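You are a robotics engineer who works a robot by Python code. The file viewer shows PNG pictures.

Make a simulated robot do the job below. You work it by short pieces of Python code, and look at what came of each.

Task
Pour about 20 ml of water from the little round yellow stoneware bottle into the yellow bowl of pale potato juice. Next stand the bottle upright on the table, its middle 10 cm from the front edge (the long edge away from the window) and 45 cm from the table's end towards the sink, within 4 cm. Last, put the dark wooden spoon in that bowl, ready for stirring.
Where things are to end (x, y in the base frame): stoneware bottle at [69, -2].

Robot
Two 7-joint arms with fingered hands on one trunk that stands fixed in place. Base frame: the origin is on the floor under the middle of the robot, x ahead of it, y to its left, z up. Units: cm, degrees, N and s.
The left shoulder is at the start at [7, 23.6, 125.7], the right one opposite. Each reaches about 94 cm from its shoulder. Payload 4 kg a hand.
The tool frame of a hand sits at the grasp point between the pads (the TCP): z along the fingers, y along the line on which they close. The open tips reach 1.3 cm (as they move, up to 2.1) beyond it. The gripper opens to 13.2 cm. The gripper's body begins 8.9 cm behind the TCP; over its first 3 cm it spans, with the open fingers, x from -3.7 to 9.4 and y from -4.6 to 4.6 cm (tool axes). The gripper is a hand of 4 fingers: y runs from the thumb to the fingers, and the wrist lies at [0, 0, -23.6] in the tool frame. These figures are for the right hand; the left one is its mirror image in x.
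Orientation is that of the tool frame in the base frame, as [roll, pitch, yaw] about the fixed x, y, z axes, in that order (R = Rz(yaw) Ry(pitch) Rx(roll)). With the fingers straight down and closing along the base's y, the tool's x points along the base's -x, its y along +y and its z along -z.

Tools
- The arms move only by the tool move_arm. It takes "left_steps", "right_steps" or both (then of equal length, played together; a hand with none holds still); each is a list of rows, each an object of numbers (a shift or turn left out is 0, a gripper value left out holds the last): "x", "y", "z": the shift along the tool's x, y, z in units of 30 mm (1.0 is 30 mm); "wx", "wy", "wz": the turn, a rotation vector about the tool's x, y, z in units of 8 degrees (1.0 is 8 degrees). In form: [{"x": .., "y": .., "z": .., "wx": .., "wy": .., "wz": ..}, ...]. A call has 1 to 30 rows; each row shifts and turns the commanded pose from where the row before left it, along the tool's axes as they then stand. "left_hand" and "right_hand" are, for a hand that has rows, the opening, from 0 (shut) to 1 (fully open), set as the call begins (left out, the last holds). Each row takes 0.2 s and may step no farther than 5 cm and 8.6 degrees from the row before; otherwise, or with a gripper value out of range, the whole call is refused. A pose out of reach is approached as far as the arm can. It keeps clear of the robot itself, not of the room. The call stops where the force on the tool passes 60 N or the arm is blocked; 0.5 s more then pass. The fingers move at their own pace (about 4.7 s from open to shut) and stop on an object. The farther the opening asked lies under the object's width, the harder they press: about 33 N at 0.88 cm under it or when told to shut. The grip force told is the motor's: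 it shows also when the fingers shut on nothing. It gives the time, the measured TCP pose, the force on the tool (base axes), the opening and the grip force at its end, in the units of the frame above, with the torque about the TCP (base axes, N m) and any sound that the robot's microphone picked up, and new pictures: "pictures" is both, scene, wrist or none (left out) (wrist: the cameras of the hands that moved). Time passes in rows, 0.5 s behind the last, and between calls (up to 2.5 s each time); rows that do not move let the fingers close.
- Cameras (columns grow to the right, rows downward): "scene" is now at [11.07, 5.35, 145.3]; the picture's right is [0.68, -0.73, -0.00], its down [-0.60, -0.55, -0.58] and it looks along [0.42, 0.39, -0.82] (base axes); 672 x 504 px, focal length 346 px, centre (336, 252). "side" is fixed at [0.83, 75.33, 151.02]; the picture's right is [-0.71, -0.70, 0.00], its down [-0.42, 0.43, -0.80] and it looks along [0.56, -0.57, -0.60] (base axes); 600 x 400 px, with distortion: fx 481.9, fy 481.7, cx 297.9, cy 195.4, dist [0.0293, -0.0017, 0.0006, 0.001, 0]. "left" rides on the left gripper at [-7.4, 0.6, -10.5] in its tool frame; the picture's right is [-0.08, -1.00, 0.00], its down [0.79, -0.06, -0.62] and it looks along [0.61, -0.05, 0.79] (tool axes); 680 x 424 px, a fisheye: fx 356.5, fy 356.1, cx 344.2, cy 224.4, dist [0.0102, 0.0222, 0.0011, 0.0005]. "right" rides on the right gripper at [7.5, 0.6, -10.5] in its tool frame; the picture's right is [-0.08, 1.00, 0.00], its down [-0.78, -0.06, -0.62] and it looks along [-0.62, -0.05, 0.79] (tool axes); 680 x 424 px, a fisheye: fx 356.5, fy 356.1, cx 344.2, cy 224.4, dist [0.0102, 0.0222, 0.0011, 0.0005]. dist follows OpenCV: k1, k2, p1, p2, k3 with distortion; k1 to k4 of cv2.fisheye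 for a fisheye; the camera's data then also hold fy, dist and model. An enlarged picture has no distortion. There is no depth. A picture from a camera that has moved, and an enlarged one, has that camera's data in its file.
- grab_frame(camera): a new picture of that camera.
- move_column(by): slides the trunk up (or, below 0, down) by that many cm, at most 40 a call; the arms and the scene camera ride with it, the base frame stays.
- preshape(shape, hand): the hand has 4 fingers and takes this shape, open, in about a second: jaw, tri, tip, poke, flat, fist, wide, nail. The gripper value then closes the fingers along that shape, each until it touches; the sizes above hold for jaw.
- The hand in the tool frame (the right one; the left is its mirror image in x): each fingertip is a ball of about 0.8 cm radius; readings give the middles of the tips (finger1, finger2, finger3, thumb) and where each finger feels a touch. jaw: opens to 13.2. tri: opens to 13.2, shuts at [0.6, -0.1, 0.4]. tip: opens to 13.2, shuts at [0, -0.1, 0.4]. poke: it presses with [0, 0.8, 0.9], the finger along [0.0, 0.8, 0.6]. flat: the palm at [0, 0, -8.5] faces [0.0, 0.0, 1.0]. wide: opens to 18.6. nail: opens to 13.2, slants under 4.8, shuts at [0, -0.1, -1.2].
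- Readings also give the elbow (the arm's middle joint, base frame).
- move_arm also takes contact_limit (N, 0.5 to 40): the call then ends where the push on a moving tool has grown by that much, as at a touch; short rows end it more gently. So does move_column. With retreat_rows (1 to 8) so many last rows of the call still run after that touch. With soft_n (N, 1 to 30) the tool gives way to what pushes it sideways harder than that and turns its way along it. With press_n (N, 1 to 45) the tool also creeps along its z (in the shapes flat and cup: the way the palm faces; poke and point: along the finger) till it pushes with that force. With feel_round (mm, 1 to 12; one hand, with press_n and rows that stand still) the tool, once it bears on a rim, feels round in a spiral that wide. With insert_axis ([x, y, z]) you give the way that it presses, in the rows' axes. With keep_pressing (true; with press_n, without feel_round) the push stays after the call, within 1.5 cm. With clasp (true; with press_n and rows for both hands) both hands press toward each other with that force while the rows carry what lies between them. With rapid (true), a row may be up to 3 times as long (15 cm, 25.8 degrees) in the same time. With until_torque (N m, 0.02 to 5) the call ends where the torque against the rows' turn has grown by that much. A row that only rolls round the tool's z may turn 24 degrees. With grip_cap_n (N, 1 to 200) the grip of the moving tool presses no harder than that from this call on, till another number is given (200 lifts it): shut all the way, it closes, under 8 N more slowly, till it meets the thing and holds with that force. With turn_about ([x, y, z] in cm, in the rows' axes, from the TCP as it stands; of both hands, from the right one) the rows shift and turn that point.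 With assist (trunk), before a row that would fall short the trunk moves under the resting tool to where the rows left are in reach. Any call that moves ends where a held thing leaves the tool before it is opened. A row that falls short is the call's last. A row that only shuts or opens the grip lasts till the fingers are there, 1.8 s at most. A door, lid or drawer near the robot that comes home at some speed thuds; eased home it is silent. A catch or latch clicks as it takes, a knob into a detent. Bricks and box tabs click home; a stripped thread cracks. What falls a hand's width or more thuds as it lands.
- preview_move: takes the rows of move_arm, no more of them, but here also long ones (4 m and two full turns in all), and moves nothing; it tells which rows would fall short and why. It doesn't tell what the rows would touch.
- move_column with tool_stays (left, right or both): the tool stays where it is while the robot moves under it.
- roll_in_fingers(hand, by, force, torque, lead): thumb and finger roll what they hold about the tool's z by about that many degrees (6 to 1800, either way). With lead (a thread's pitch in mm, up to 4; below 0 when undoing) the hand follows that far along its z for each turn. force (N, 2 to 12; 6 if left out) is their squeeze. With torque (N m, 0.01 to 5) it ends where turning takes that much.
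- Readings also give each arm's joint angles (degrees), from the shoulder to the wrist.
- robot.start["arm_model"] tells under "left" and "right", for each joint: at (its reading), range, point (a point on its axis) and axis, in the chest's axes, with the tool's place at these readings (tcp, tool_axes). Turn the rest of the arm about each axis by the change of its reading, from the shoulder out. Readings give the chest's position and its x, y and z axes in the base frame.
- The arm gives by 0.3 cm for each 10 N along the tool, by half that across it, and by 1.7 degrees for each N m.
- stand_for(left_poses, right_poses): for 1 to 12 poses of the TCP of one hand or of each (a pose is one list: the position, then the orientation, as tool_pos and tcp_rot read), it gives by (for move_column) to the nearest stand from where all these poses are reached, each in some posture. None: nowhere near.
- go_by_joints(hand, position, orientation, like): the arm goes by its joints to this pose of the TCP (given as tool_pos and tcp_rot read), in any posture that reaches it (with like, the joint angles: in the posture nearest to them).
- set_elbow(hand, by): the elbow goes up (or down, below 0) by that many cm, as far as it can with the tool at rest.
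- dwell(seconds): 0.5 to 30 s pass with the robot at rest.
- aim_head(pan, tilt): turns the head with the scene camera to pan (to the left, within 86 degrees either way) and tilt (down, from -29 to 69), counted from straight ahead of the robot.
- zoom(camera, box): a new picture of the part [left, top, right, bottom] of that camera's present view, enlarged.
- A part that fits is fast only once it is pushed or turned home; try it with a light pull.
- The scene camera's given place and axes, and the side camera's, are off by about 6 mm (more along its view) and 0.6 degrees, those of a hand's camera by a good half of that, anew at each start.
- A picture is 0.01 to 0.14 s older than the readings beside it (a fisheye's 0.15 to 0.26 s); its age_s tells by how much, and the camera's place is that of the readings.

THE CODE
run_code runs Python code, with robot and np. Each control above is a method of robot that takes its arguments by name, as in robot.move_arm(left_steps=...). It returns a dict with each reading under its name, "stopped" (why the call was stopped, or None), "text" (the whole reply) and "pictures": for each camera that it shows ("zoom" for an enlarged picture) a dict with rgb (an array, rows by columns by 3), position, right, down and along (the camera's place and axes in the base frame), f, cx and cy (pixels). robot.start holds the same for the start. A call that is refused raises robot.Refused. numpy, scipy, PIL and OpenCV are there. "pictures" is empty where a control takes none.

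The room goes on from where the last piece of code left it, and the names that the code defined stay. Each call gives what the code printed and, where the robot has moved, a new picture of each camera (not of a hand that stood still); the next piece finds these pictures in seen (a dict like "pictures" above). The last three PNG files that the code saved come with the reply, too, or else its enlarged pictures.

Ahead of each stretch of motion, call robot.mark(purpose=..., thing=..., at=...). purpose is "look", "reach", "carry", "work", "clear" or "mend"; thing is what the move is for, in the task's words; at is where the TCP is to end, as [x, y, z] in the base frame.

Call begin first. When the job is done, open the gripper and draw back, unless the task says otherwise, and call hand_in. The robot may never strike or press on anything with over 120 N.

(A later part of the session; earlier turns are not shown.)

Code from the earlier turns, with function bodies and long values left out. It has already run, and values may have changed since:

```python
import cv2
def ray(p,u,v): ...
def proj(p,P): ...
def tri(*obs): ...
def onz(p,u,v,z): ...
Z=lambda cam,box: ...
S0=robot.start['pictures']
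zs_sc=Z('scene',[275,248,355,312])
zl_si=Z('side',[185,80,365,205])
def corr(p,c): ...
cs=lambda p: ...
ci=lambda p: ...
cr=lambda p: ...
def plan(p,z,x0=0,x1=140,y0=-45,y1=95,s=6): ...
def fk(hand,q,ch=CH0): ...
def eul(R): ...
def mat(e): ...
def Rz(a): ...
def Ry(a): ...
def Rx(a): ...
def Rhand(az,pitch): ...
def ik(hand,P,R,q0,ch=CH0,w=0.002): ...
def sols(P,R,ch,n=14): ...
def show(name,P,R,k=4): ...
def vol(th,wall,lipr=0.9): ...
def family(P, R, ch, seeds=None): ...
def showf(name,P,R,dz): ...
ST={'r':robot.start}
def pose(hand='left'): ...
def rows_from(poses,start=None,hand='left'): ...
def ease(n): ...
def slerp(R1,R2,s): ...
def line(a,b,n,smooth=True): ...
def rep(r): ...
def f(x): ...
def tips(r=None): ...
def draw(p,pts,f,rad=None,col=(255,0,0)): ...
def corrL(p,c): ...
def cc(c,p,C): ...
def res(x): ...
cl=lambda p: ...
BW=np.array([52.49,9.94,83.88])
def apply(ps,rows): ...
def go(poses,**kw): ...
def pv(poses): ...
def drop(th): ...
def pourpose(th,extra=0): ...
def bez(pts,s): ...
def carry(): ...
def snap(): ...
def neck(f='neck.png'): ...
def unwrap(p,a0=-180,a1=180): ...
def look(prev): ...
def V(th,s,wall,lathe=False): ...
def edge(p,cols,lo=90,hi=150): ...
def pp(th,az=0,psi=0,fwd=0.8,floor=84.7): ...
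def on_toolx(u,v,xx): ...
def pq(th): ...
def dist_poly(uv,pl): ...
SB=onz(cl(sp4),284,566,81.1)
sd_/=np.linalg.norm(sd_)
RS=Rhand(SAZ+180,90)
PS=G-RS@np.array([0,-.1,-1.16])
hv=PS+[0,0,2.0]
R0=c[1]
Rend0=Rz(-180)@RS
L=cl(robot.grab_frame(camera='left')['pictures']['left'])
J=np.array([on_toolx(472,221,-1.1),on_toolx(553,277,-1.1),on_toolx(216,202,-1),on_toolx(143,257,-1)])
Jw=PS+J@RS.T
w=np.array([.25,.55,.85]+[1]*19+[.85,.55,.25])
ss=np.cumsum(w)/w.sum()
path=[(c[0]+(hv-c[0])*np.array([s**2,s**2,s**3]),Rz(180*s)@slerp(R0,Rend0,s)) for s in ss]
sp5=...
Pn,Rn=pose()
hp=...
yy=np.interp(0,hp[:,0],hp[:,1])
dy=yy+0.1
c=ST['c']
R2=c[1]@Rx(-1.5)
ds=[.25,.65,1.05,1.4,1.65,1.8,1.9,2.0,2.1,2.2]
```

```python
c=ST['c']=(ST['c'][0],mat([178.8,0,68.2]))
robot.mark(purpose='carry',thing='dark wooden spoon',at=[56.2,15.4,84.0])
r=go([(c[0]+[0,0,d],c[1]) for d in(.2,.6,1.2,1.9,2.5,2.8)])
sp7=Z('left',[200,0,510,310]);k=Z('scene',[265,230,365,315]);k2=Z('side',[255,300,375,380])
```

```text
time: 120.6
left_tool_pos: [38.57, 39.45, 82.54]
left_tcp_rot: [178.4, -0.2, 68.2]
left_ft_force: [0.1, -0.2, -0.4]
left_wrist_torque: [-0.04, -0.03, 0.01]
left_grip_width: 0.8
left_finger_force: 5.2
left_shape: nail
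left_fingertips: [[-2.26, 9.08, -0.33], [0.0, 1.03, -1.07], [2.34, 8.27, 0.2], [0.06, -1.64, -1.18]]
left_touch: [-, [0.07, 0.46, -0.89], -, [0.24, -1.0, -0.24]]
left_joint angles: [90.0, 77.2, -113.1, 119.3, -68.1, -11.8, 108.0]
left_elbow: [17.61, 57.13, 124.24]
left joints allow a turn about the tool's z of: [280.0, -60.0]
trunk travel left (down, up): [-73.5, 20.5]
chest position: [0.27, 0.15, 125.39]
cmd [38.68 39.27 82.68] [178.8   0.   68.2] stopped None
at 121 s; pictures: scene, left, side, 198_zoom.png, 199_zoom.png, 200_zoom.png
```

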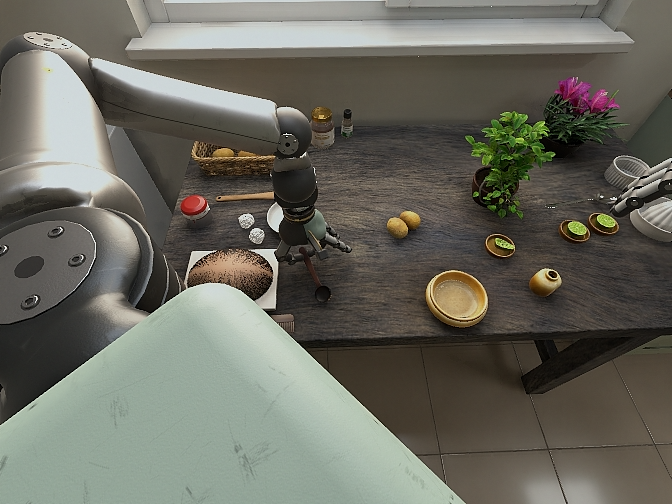

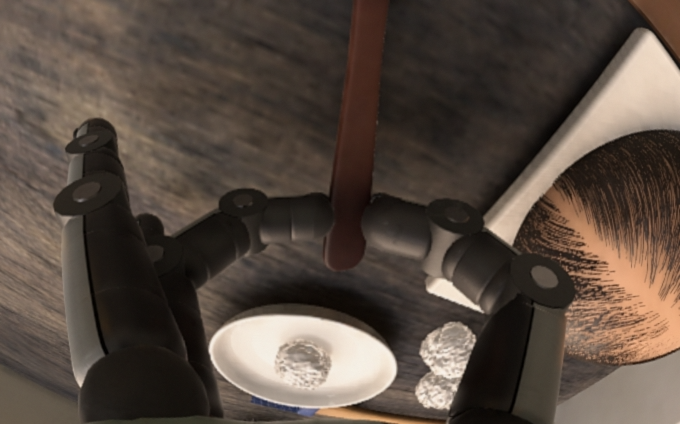

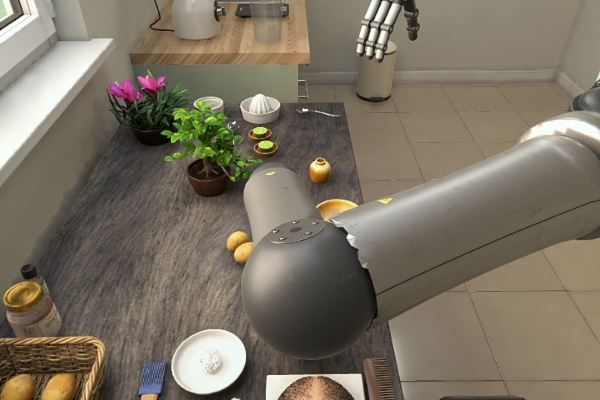

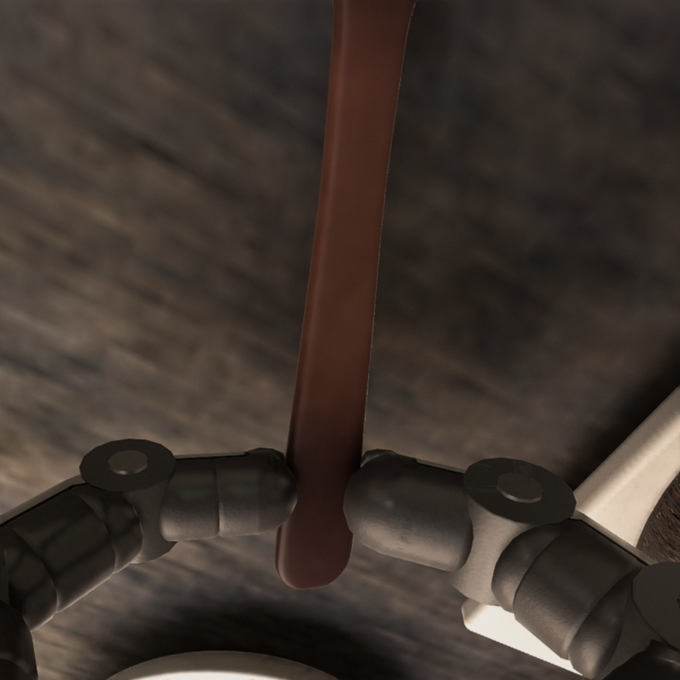

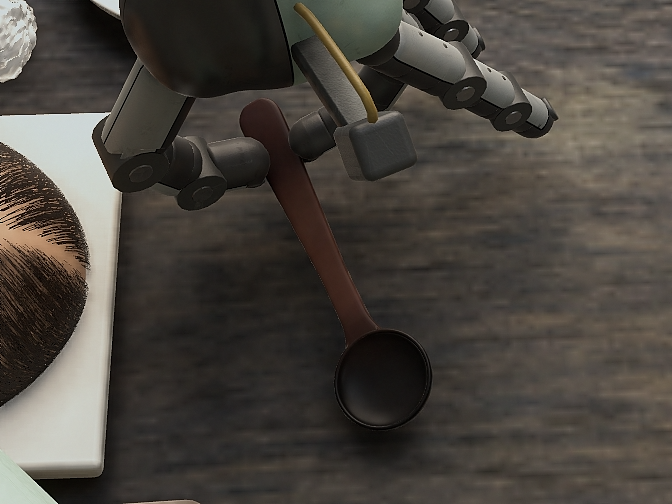

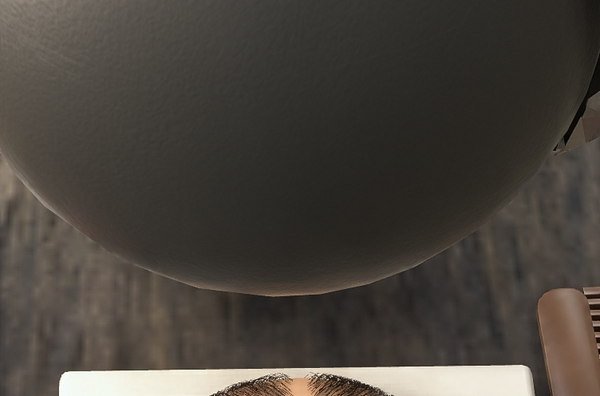

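```python
Pn,Rn=pose();GP=np.array([0,-.25,-.65])
def at_dist(p,u,v,C,dd):
    o,d=ray(p,u,v);b=d@(o-C);q=np.sqrt(max(0,b*b-((o-C)@(o-C)-dd*dd)));return o+d*(-b-q),o+d*(-b+q)
for X in at_dist(cs(k),383,379,Pn+Rn@GP,9.2): print(X,Rn.T@(X-Pn))
X,e=tri((cs(k),258,100),(cl(sp7),311,588));print('end',X,Rn.T@(X-Pn),e)
print(proj(cs(k),tips()))
sp8=Z('left',[200,0,510,310])
print(np.abs(cv2.GaussianBlur(sp8['rgb'],(5,5),0).astype(float)/sp8['rgb'].mean()-cv2.GaussianBlur(sp7['rgb'],(5,5),0)/sp7['rgb'].mean()).mean())
print(proj(cr(S0['right']),[[34.7,31,82]]))
```

```text
[34.97 31.31 80.83] [-8.9  -0.37  1.67]
[36.23 32.65 77.46] [-7.2   0.21  5.06]
end [39.47 42.19 83.08] [ 2.88 -0.17 -0.54] [0.01, 0.01]
[[536.97 115.41]
 [315.64 137.4 ]
 [465.4   44.05]
 [247.96 160.86]]
0.012648044371800888
[[629.62 -91.92]]
at 121 s; pictures: 202_zoom.png
```

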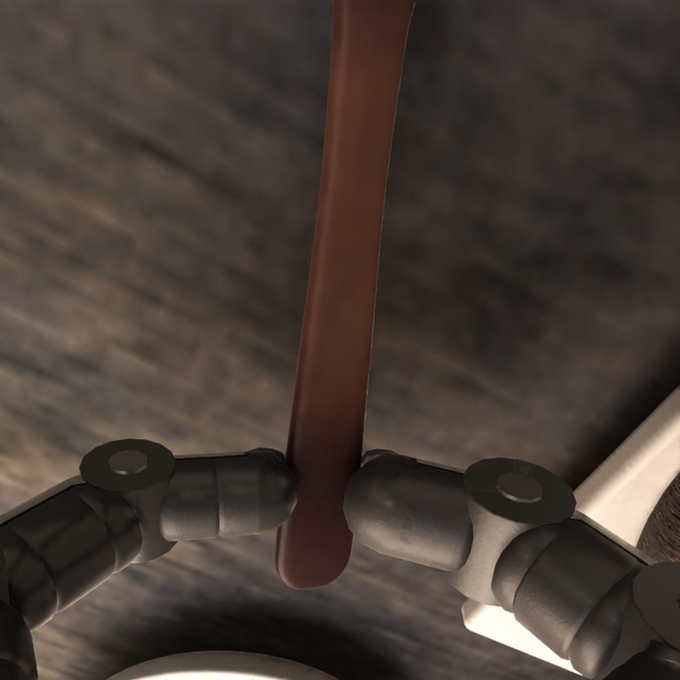

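```python
E=X
print('len0',np.linalg.norm(onz(cs(zs_sc),401,382,81.1)-onz(cs(zs_sc),241,62,80.3)),'dia0',np.linalg.norm(onz(cs(zs_sc),334,382,81.1)-onz(cs(zs_sc),469,382,81.1)))
for z in(81,81.5,82,82.5,83,83.5,84):
    S_=onz(cs(k),383,379,z);nk=onz(cs(k),356,318,z+.1)
    print(z,Rn.T@(S_-Pn),round(np.linalg.norm(S_-E),2),proj(cl(sp7),nk))
print('flare before',proj(cl(sp5),np.r_[SB[:2]+sd_*2.3,81.05]))
```

```text
len0 12.072793951391022 dia0 3.6115163934699033
81 [-8.99 -0.4   1.5 ] 12.04 [[362.73  94.22]]
81.5 [-9.24 -0.48  0.99] 12.22 [[372.91  76.98]]
82 [-9.49 -0.57  0.49] 12.42 [[384.35  57.6 ]]
82.5 [-9.75 -0.65 -0.01] 12.65 [[397.32  35.63]]
83 [-10.    -0.74  -0.52] 12.89 [[412.13  10.54]]
83.5 [-10.25  -0.83  -1.02] 13.16 [[429.22 -18.4 ]]
84 [-10.51  -0.91  -1.52] 13.44 [[449.14 -52.15]]
flare before [[351.58  52.54]]
at 121 s; pictures: none, as the robot has not moved
```

```python
c=ST['c'];md=np.array([47.,28.,89.5]);Rm=Rz(-6)@c[1]
path=[(bez([c[0],c[0]+[0,0,5],md+[-4,5,0],md],s),slerp(c[1],Rm,s)) for s in ease(15)]
r=go(path)
Pn,Rn=pose();mid=Pn+Rn@np.array([-5,0,1])
u,v=proj(cs(seen['scene']),mid)[0];k=Z('scene',[u-56,v-42,u+56,v+42])
u,v=proj(ci(seen['side']),mid)[0];k2=Z('side',[u-66,v-44,u+66,v+44])
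```

```text
time: 124.1
left_tool_pos: [46.91, 28.25, 89.58]
left_tcp_rot: [178.3, -0.2, 62.4]
left_ft_force: [-0.1, 0.2, 0.7]
left_wrist_torque: [0.05, 0.01, 0.03]
left_grip_width: 0.65
left_finger_force: 5.3
left_shape: nail
left_fingertips: [[-2.26, 9.08, -0.33], [-0.05, 1.12, -0.96], [2.34, 8.27, 0.2], [-0.05, -1.55, -1.27]]
left_touch: [-, [0.11, 0.62, -0.79], -, [0.26, -0.88, -0.3]]
left_joint angles: [103.0, 54.0, -115.4, 115.5, -72.1, -0.6, 122.2]
left_elbow: [29.41, 49.87, 129.19]
left joints allow a turn about the tool's z of: [300.0, -50.0]
trunk travel left (down, up): [-73.5, 20.5]
chest position: [0.52, 0.29, 125.41]
cmd [47.  28.  89.5] [178.8   0.   62.2] stopped None
at 124 s; pictures: scene, left, side, 204_zoom.png, 205_zoom.png
```

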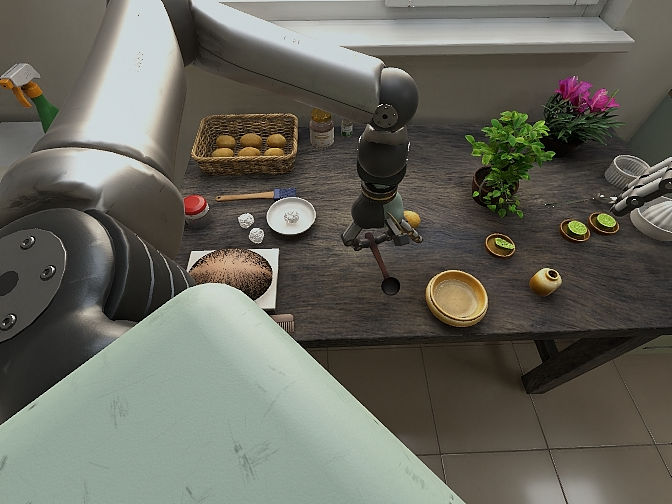

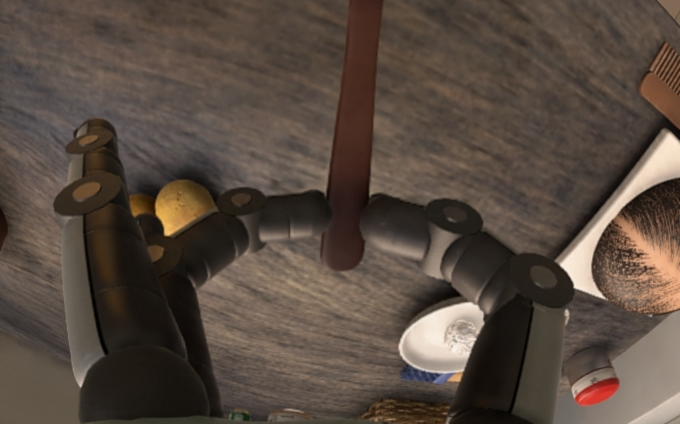

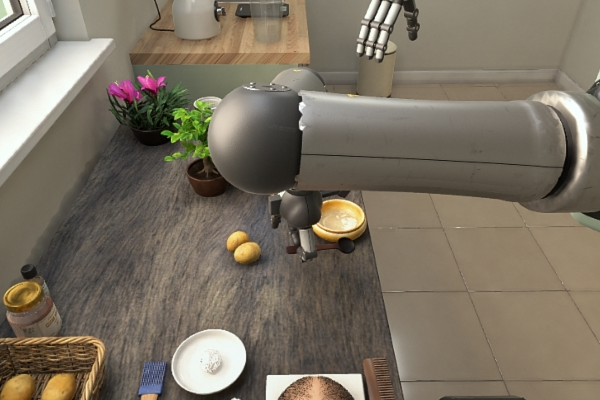

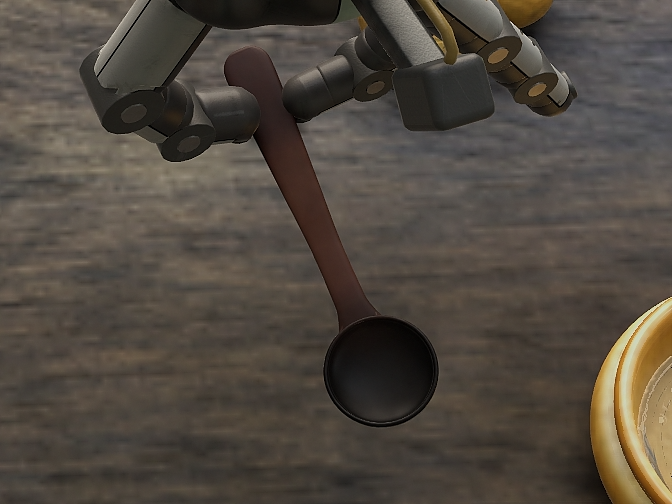

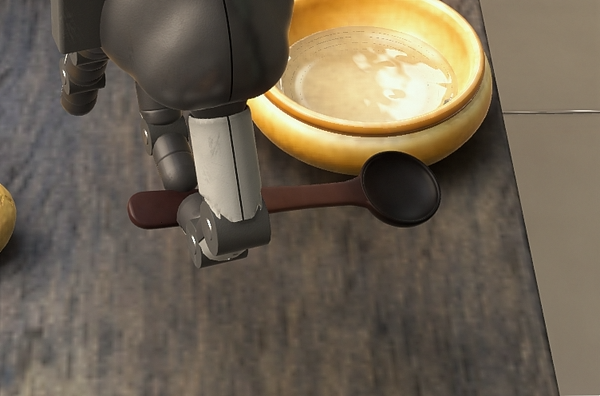

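```python
S_,e1=tri((cs(k),381,371),(ci(k2),401,189));E_,e2=tri((cs(k),243,49),(ci(k2),129,208),(cl(seen['left']),341,271))
SBt=Rn.T@(S_-Pn);SEt=Rn.T@(E_-Pn);print(S_,e1,E_,e2,SBt,SEt)
c=ST['c'];dv=c[1]@(SEt-SBt);az0=np.degrees(np.arctan2(dv[1],dv[0]));sl0=np.degrees(np.arctan2(dv[2],np.hypot(*dv[:2])));print(az0,sl0)
HAZ=60
RF=Rz(HAZ)@Ry(-(19.5-sl0))@Rz(-az0)@c[1]
SCF=np.r_[BW[:2]-Rz(HAZ)[:2,0]*1.8,82.1];PF=SCF-RF@SBt;print(PF,eul(RF),PF+RF@SEt)
hv=PF+[0,0,1.3]
path=[(bez([c[0],c[0]+[3,-5,1],hv+[0,0,7],hv],s),slerp(c[1],RF,s)) for s in ease(18)]
for P,R in path[::2]: b=P+R@SBt;print(b,round(np.linalg.norm(b[:2]-BW[:2]),1))
ok=all((P+R@SBt)[2]>86.2 or np.linalg.norm((P+R@SBt)[:2]-BW[:2])<2.6 for P,R in path)
if pv(path+[(PF,RF)]) and ok and max(e1+e2)<.4:
    robot.mark(purpose='carry',thing='dark wooden spoon',at=PF.tolist())
    r=go(path)
    k=Z('scene',[400,235,528,331]);k2=Z('side',[275,165,395,245]);k3=Z('right',[430,0,590,110])
```

```text
[42.27 20.02 88.08] [0.01, 0.01] [47.94 30.56 90.34] [0.08, 0.03, 0.06] [-9.45 -0.34  1.46] [ 2.53 -0.14 -0.76]
61.46622697241264 10.501313673236332
[56.3  16.17 85.02] [178.68  -9.    60.74] [57.33 18.32 86.17]
[42.4  19.65 88.05] 14.0
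[43.03 18.67 88.17] 12.9
[44.29 16.88 88.44] 10.7
[46.08 14.57 88.72] 7.9
[48.07 12.18 88.71] 5.0
[49.82 10.2  88.06] 2.7
[50.98  8.96 86.66] 1.8
[51.49  8.45 84.9 ] 1.8
[51.59  8.38 83.6 ] 1.8
every row is in reach
left fingertips at the last pose, as now bent (base frame): [[63.0, 9.8, 85.3], [57.0, 15.6, 86.1], [64.5, 14.2, 85.5], [54.7, 16.9, 86.2]]
time: 128.0
left_tool_pos: [56.2, 16.28, 86.32]
left_tcp_rot: [178.2, -9.1, 60.8]
left_ft_force: [0.5, 1.0, -0.6]
left_wrist_torque: [-0.02, 0.0, 0.01]
left_grip_width: 0.65
left_finger_force: 4.9
left_shape: nail
left_fingertips: [[-2.26, 9.08, -0.33], [-0.05, 1.12, -0.96], [2.34, 8.27, 0.2], [-0.05, -1.55, -1.27]]
left_touch: [-, [0.12, 0.63, -0.81], -, [0.27, -0.86, -0.35]]
left_joint angles: [98.8, 23.2, -118.1, 93.6, -69.6, -1.6, 130.4]
left_elbow: [39.98, 34.94, 128.91]
left joints allow a turn about the tool's z of: [310.0, -40.0]
trunk travel left (down, up): [-73.5, 20.5]
chest position: [0.54, 0.12, 125.53]
cmd [56.3  16.17 86.32] [178.68  -9.    60.74] stopped None
at 128 s; pictures: scene, left, side, 209_zoom.png, 210_zoom.png, 211_zoom.png
```

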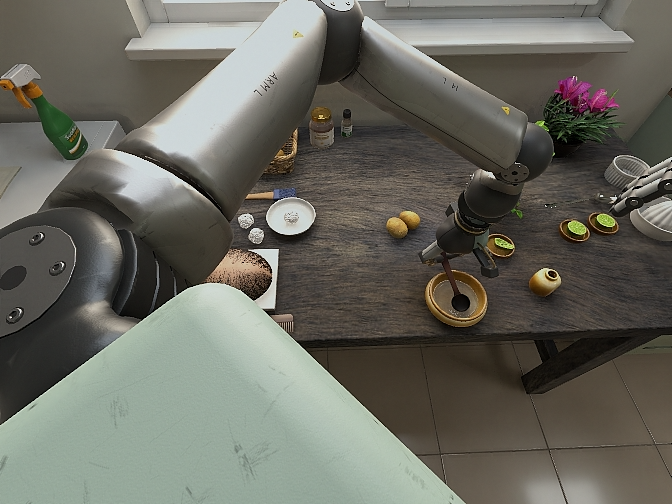

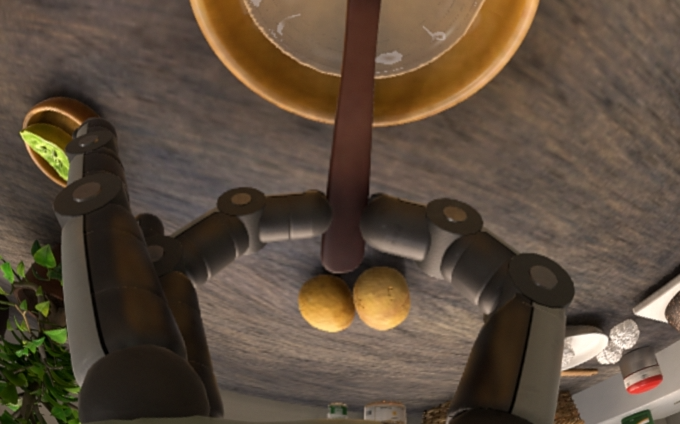

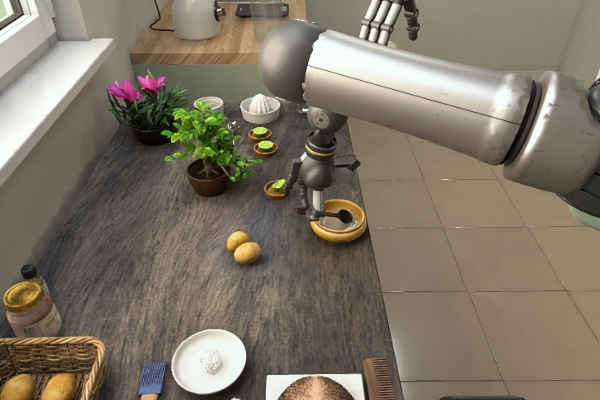

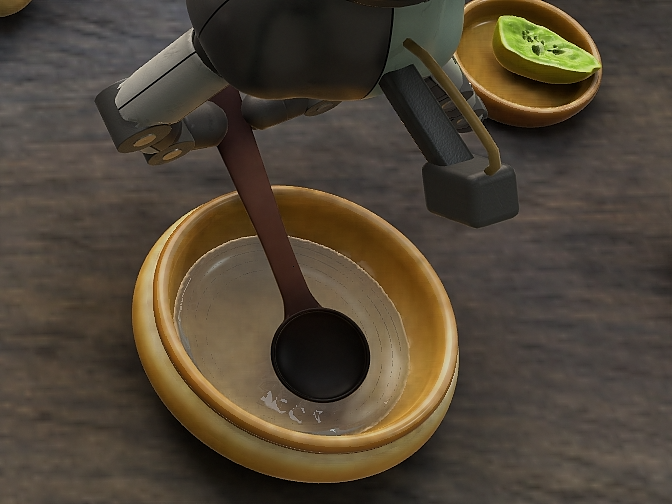

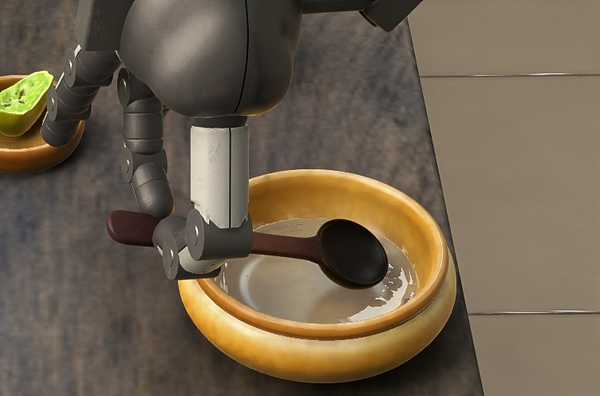

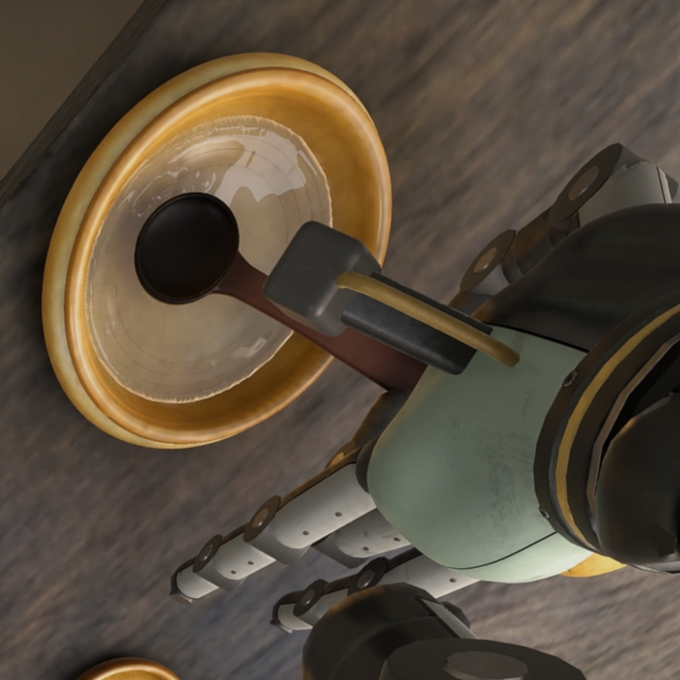

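```python
print(tri((cs(k),320,355),(ci(k2),353,251),(cr(k3),187,248)))
c=ST['c']
r=go([(c[0]+[0,0,-d],c[1]) for d in(.25,.55,.85,1.1,1.3,1.45,1.6,1.72,1.84,1.96,2.08)],contact_limit=1.2)
k=Z('scene',[400,235,528,331]);k2=Z('side',[275,165,395,245]);k3=Z('right',[430,0,590,110])
```

```text
(array([51.67,  8.51, 83.23]), [0.06, 0.04, 0.03])
time: 133.3
left_tool_pos: [56.27, 16.3, 84.35]
left_tcp_rot: [178.2, -9.0, 60.8]
left_ft_force: [-0.1, 0.2, 1.7]
left_wrist_torque: [0.01, -0.02, 0.0]
left_grip_width: 0.66
left_finger_force: 4.9
left_shape: nail
left_fingertips: [[-2.26, 9.08, -0.33], [-0.05, 1.12, -0.96], [2.34, 8.27, 0.2], [-0.04, -1.53, -1.26]]
left_touch: [-, [0.1, 0.58, -0.79], -, [-0.03, -0.93, -0.4]]
left_joint angles: [96.6, 22.7, -118.6, 92.2, -68.2, -3.1, 129.8]
left_elbow: [40.11, 34.48, 127.88]
left joints allow a turn about the tool's z of: [310.0, -50.0]
trunk travel left (down, up): [-73.5, 20.5]
chest position: [0.53, 0.13, 125.53]
cmd [56.3  16.17 84.24] [178.68  -9.    60.74] stopped None
at 133 s; pictures: scene, left, side, 214_zoom.png, 215_zoom.png, 216_zoom.png
```

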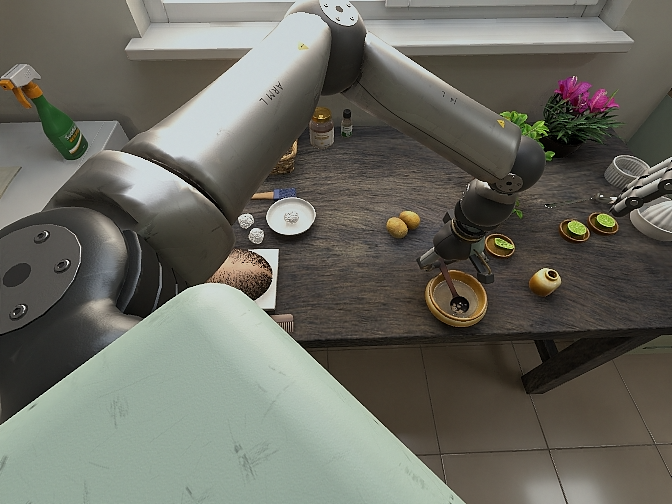

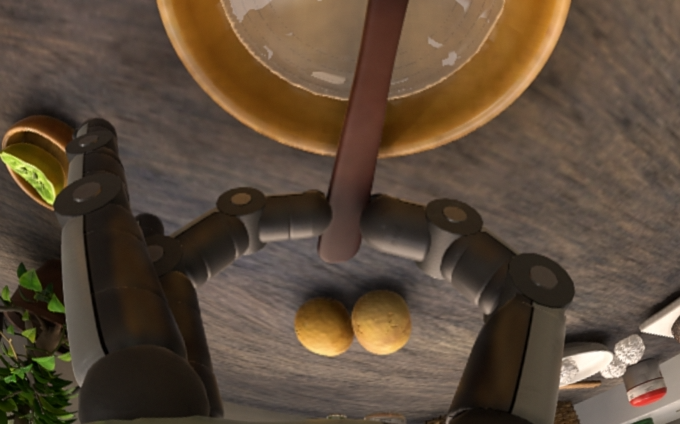

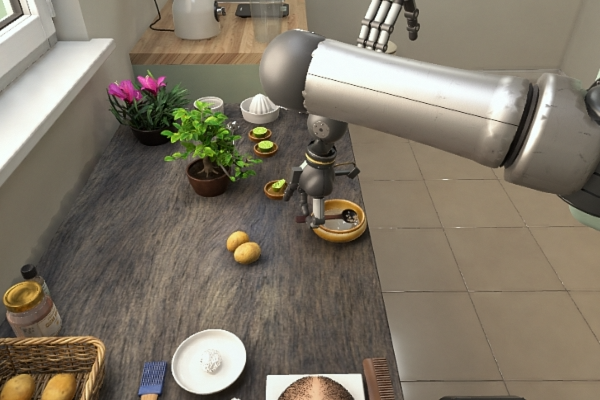

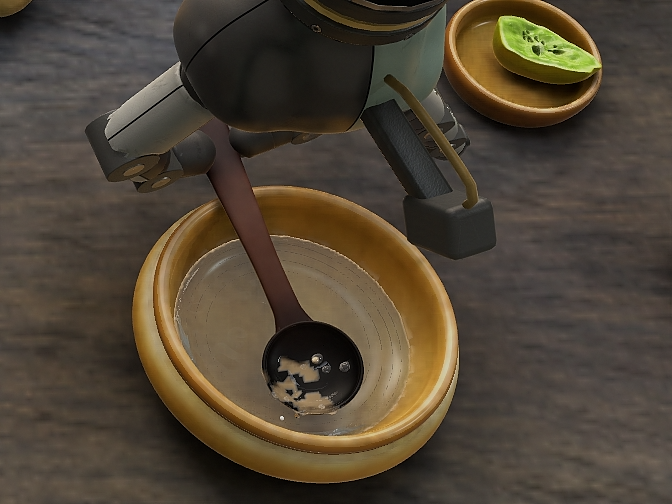

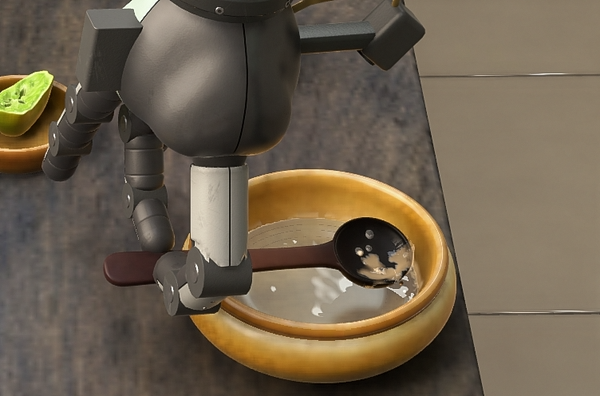

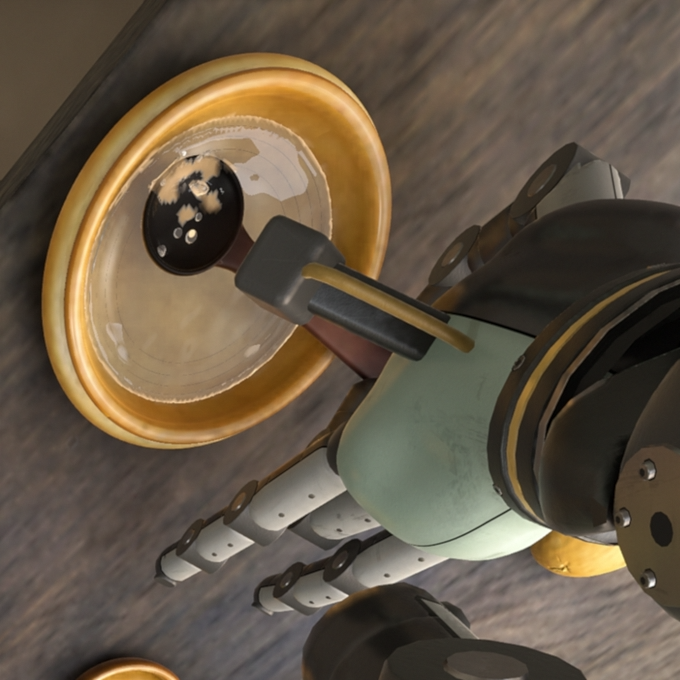

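```python
print(tri((cs(k),313,367),(ci(k2),373,252),(cr(k3),193,215)))
c=ST['c']
r=go([(c[0]+[0,0,d],c[1]) for d in(.15,.3)])
c=ST['c'];up=c[0]+[0,3,11]
robot.mark(purpose='clear',thing='dark wooden spoon',at=up.tolist())
r=go([c]*6+[(bez([c[0],c[0]+[0,0,6],up],s),c[1]) for s in ease(10)],left_hand=0.3)
k=Z('scene',[400,235,528,331]);k2=Z('side',[275,165,395,245]);k3=Z('right',[430,0,590,110])
```

```text
(array([50.67,  8.39, 83.7 ]), [0.07, 0.02, 0.06])
time: 136.7
left_tool_pos: [56.19, 16.34, 84.46]
left_tcp_rot: [178.2, -9.0, 60.8]
left_ft_force: [-0.3, 0.0, 0.3]
left_wrist_torque: [0.0, 0.02, -0.02]
left_grip_width: 0.7
left_finger_force: 5.1
left_shape: nail
left_fingertips: [[-2.26, 9.08, -0.33], [-0.05, 1.12, -0.96], [2.34, 8.27, 0.2], [-0.08, -1.6, -1.24]]
left_touch: [-, [0.12, 0.45, -0.86], -, [0.02, -0.97, -0.34]]
left_joint angles: [96.8, 22.9, -118.5, 92.6, -68.4, -3.1, 130.0]
left_elbow: [40.09, 34.66, 128.03]
left joints allow a turn about the tool's z of: [310.0, -50.0]
trunk travel left (down, up): [-73.5, 20.5]
chest position: [0.53, 0.13, 125.53]
cmd [56.3  16.17 84.54] [178.68  -9.    60.74] stopped None
time: 141.7
left_tool_pos: [56.06, 19.27, 95.51]
left_tcp_rot: [178.2, -9.0, 60.8]
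left_ft_force: [-1.0, -0.4, 0.3]
left_wrist_torque: [0.0, -0.02, -0.01]
left_grip_width: 3.9
left_finger_force: 0.1
left_shape: nail
left_fingertips: [[-2.32, 10.19, -1.27], [0.0, 2.75, -1.11], [2.27, 10.16, -1.21], [0.02, -2.89, -1.32]]
left_joint angles: [110.8, 28.6, -118.3, 100.2, -73.8, 6.6, 129.6]
left_elbow: [37.03, 37.97, 135.57]
left joints allow a turn about the tool's z of: [310.0, -40.0]
trunk travel left (down, up): [-73.5, 20.5]
chest position: [0.52, 0.15, 125.58]
cmd [56.3  19.17 95.54] [178.68  -9.    60.74] stopped None
at 142 s; pictures: scene, left, side, 220_zoom.png, 221_zoom.png, 222_zoom.png
```

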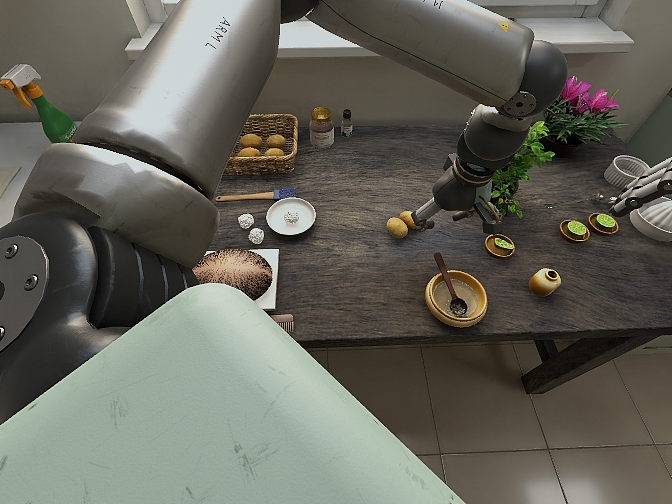

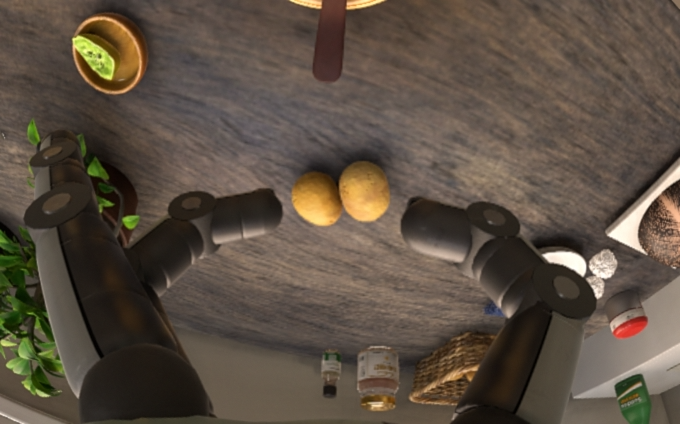

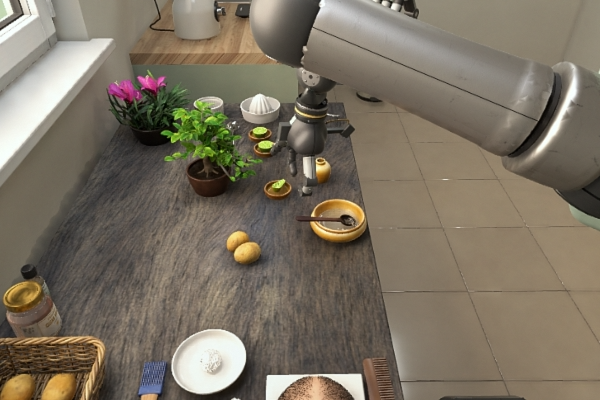

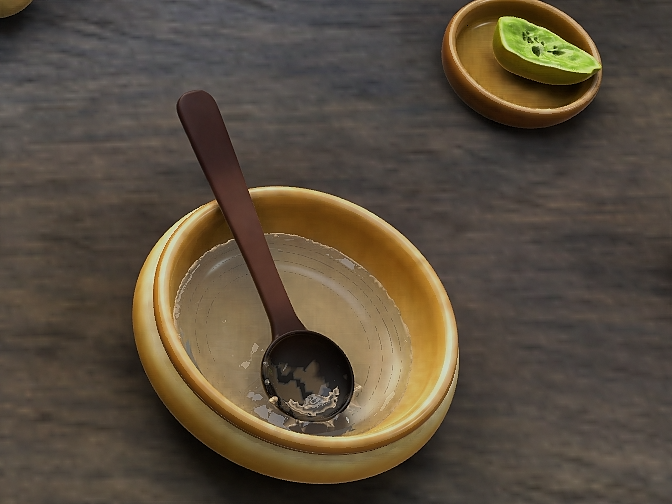

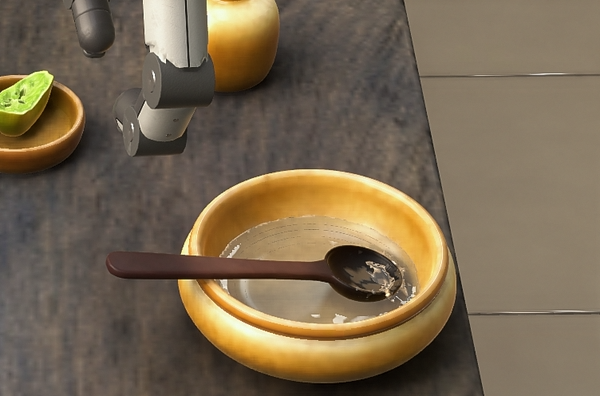

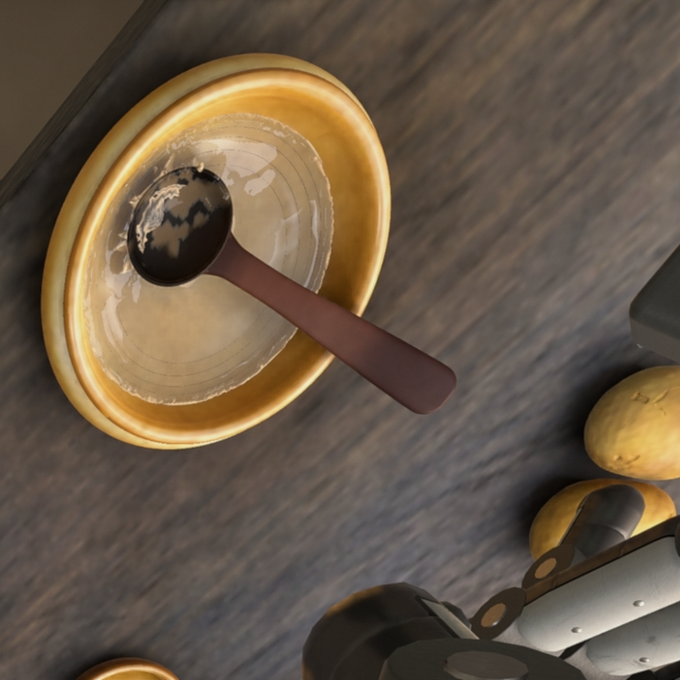

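```python
print('head',tri((cs(k),308,375),(ci(k2),364,270),(cr(k3),180,226)))
c=ST['c'];up=c[0]+[-6,13,8]
path=line(c,(up,c[1]),14)
if pv(path):
    robot.mark(purpose='clear',thing='dark wooden spoon',at=up.tolist())
    r=go(path,left_hand=1.0)
f1=Z('scene',[405,225,585,360]);f2=Z('right',[340,0,560,160]);f3=Z('side',[255,140,420,250])
```

```text
head (array([51.06,  8.43, 82.47]), [0.06, 0.01, 0.06])
every row is in reach
left fingertips at the last pose, as now bent (base frame): [[57.7, 25.2, 104.7], [52.4, 30.8, 104.7], [59.9, 29.1, 105.4], [47.4, 33.6, 104.8]]
time: 145.4
left_tool_pos: [50.13, 32.31, 103.46]
left_tcp_rot: [178.2, -9.0, 60.8]
left_ft_force: [-0.4, -0.1, -0.3]
left_wrist_torque: [0.01, 0.03, 0.0]
left_grip_width: 13.2
left_finger_force: 0.1
left_shape: nail
left_fingertips: [[-2.32, 10.19, -1.27], [0.03, 7.42, 0.54], [2.27, 10.16, -1.21], [0.03, -7.56, 0.44]]
left_joint angles: [132.1, 48.8, -129.3, 115.6, -76.9, 12.5, 120.3]
left_elbow: [26.71, 48.23, 140.55]
left joints allow a turn about the tool's z of: [290.0, -50.0]
trunk travel left (down, up): [-73.5, 20.5]
chest position: [0.44, 0.16, 125.48]
cmd [ 50.3   32.17 103.54] [178.68  -9.    60.74] stopped None
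at 145 s; pictures: scene, left, side, 226_zoom.png, 227_zoom.png, 228_zoom.png
```

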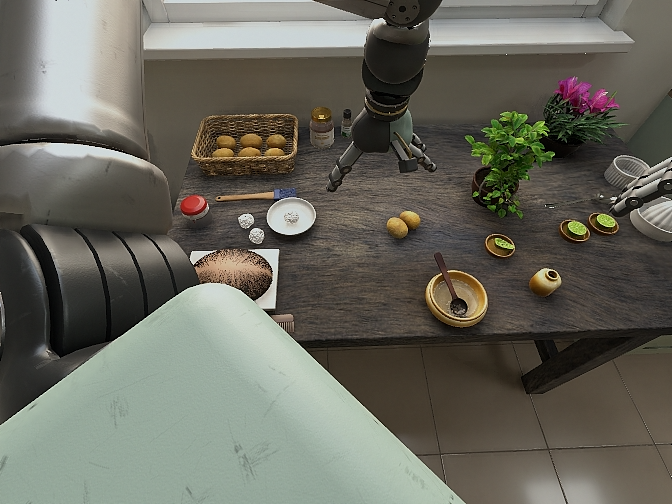

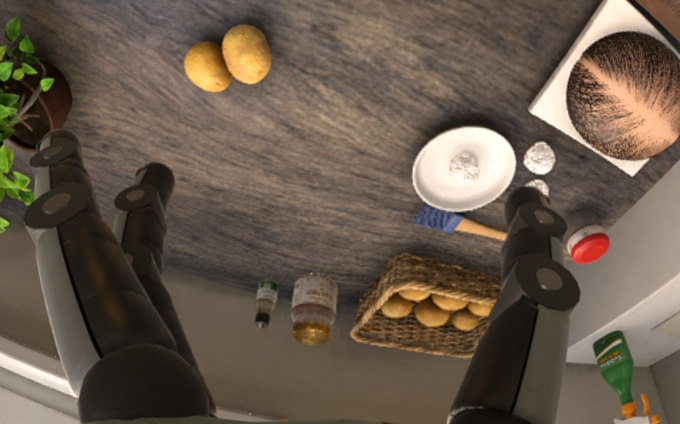

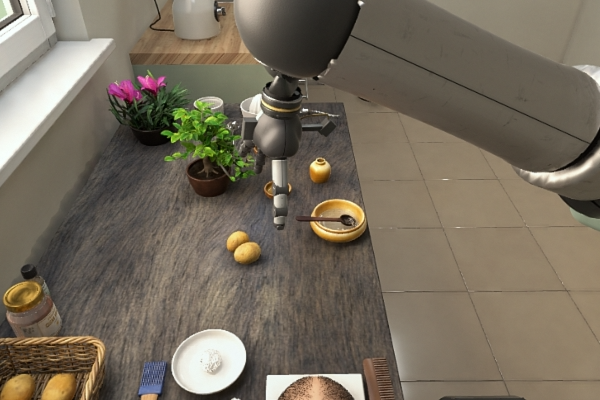

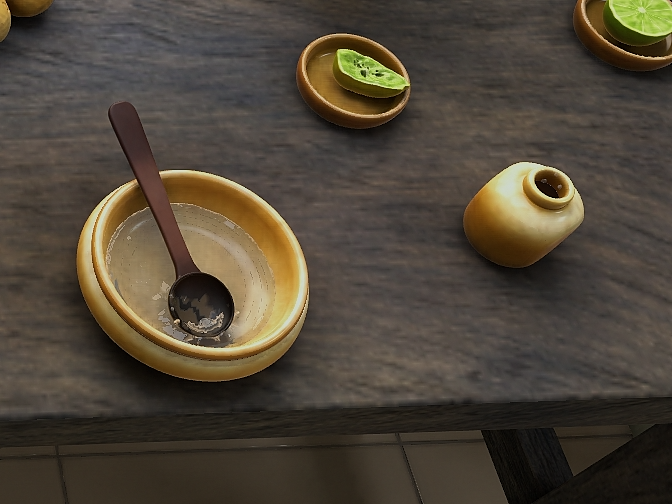

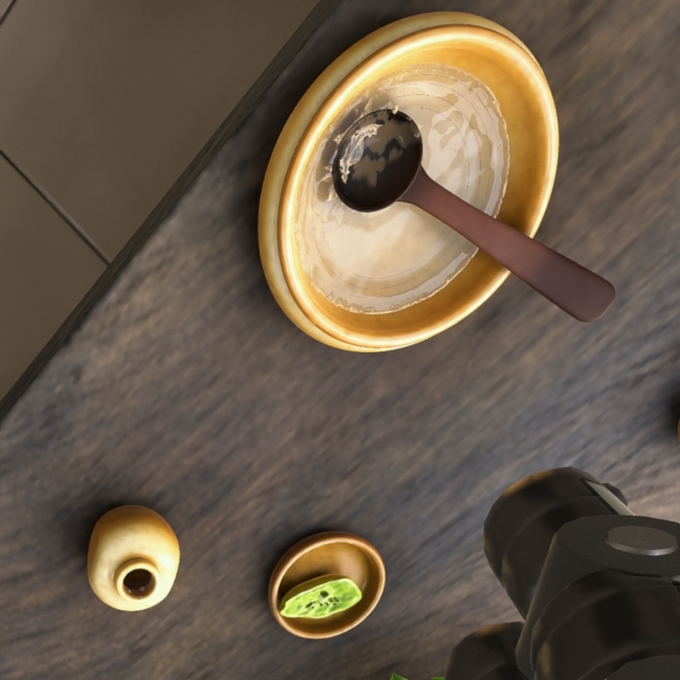

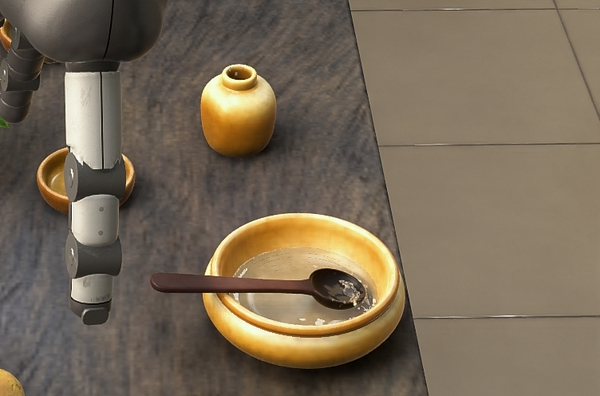

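```python
X,e=tri((cs(f1),551,185),(cr(f2),138,583),(ci(f3),239,73));print(X,e)
C=onz(ci(zl_si),515,71,79.85);d=X[:2]-C[:2];print('from front edge',d@[.7071,.7071],'from sink end',d@[-.7071,.7071])
```

```text
[68.64 -1.86 85.49] [0.07, 0.04, 0.05]
from front edge 9.71676730366602 from sink end 44.222997603819564
at 145 s; pictures: none, as the robot has not moved
```

Request:
hand_in()

```text
Handed in.
```

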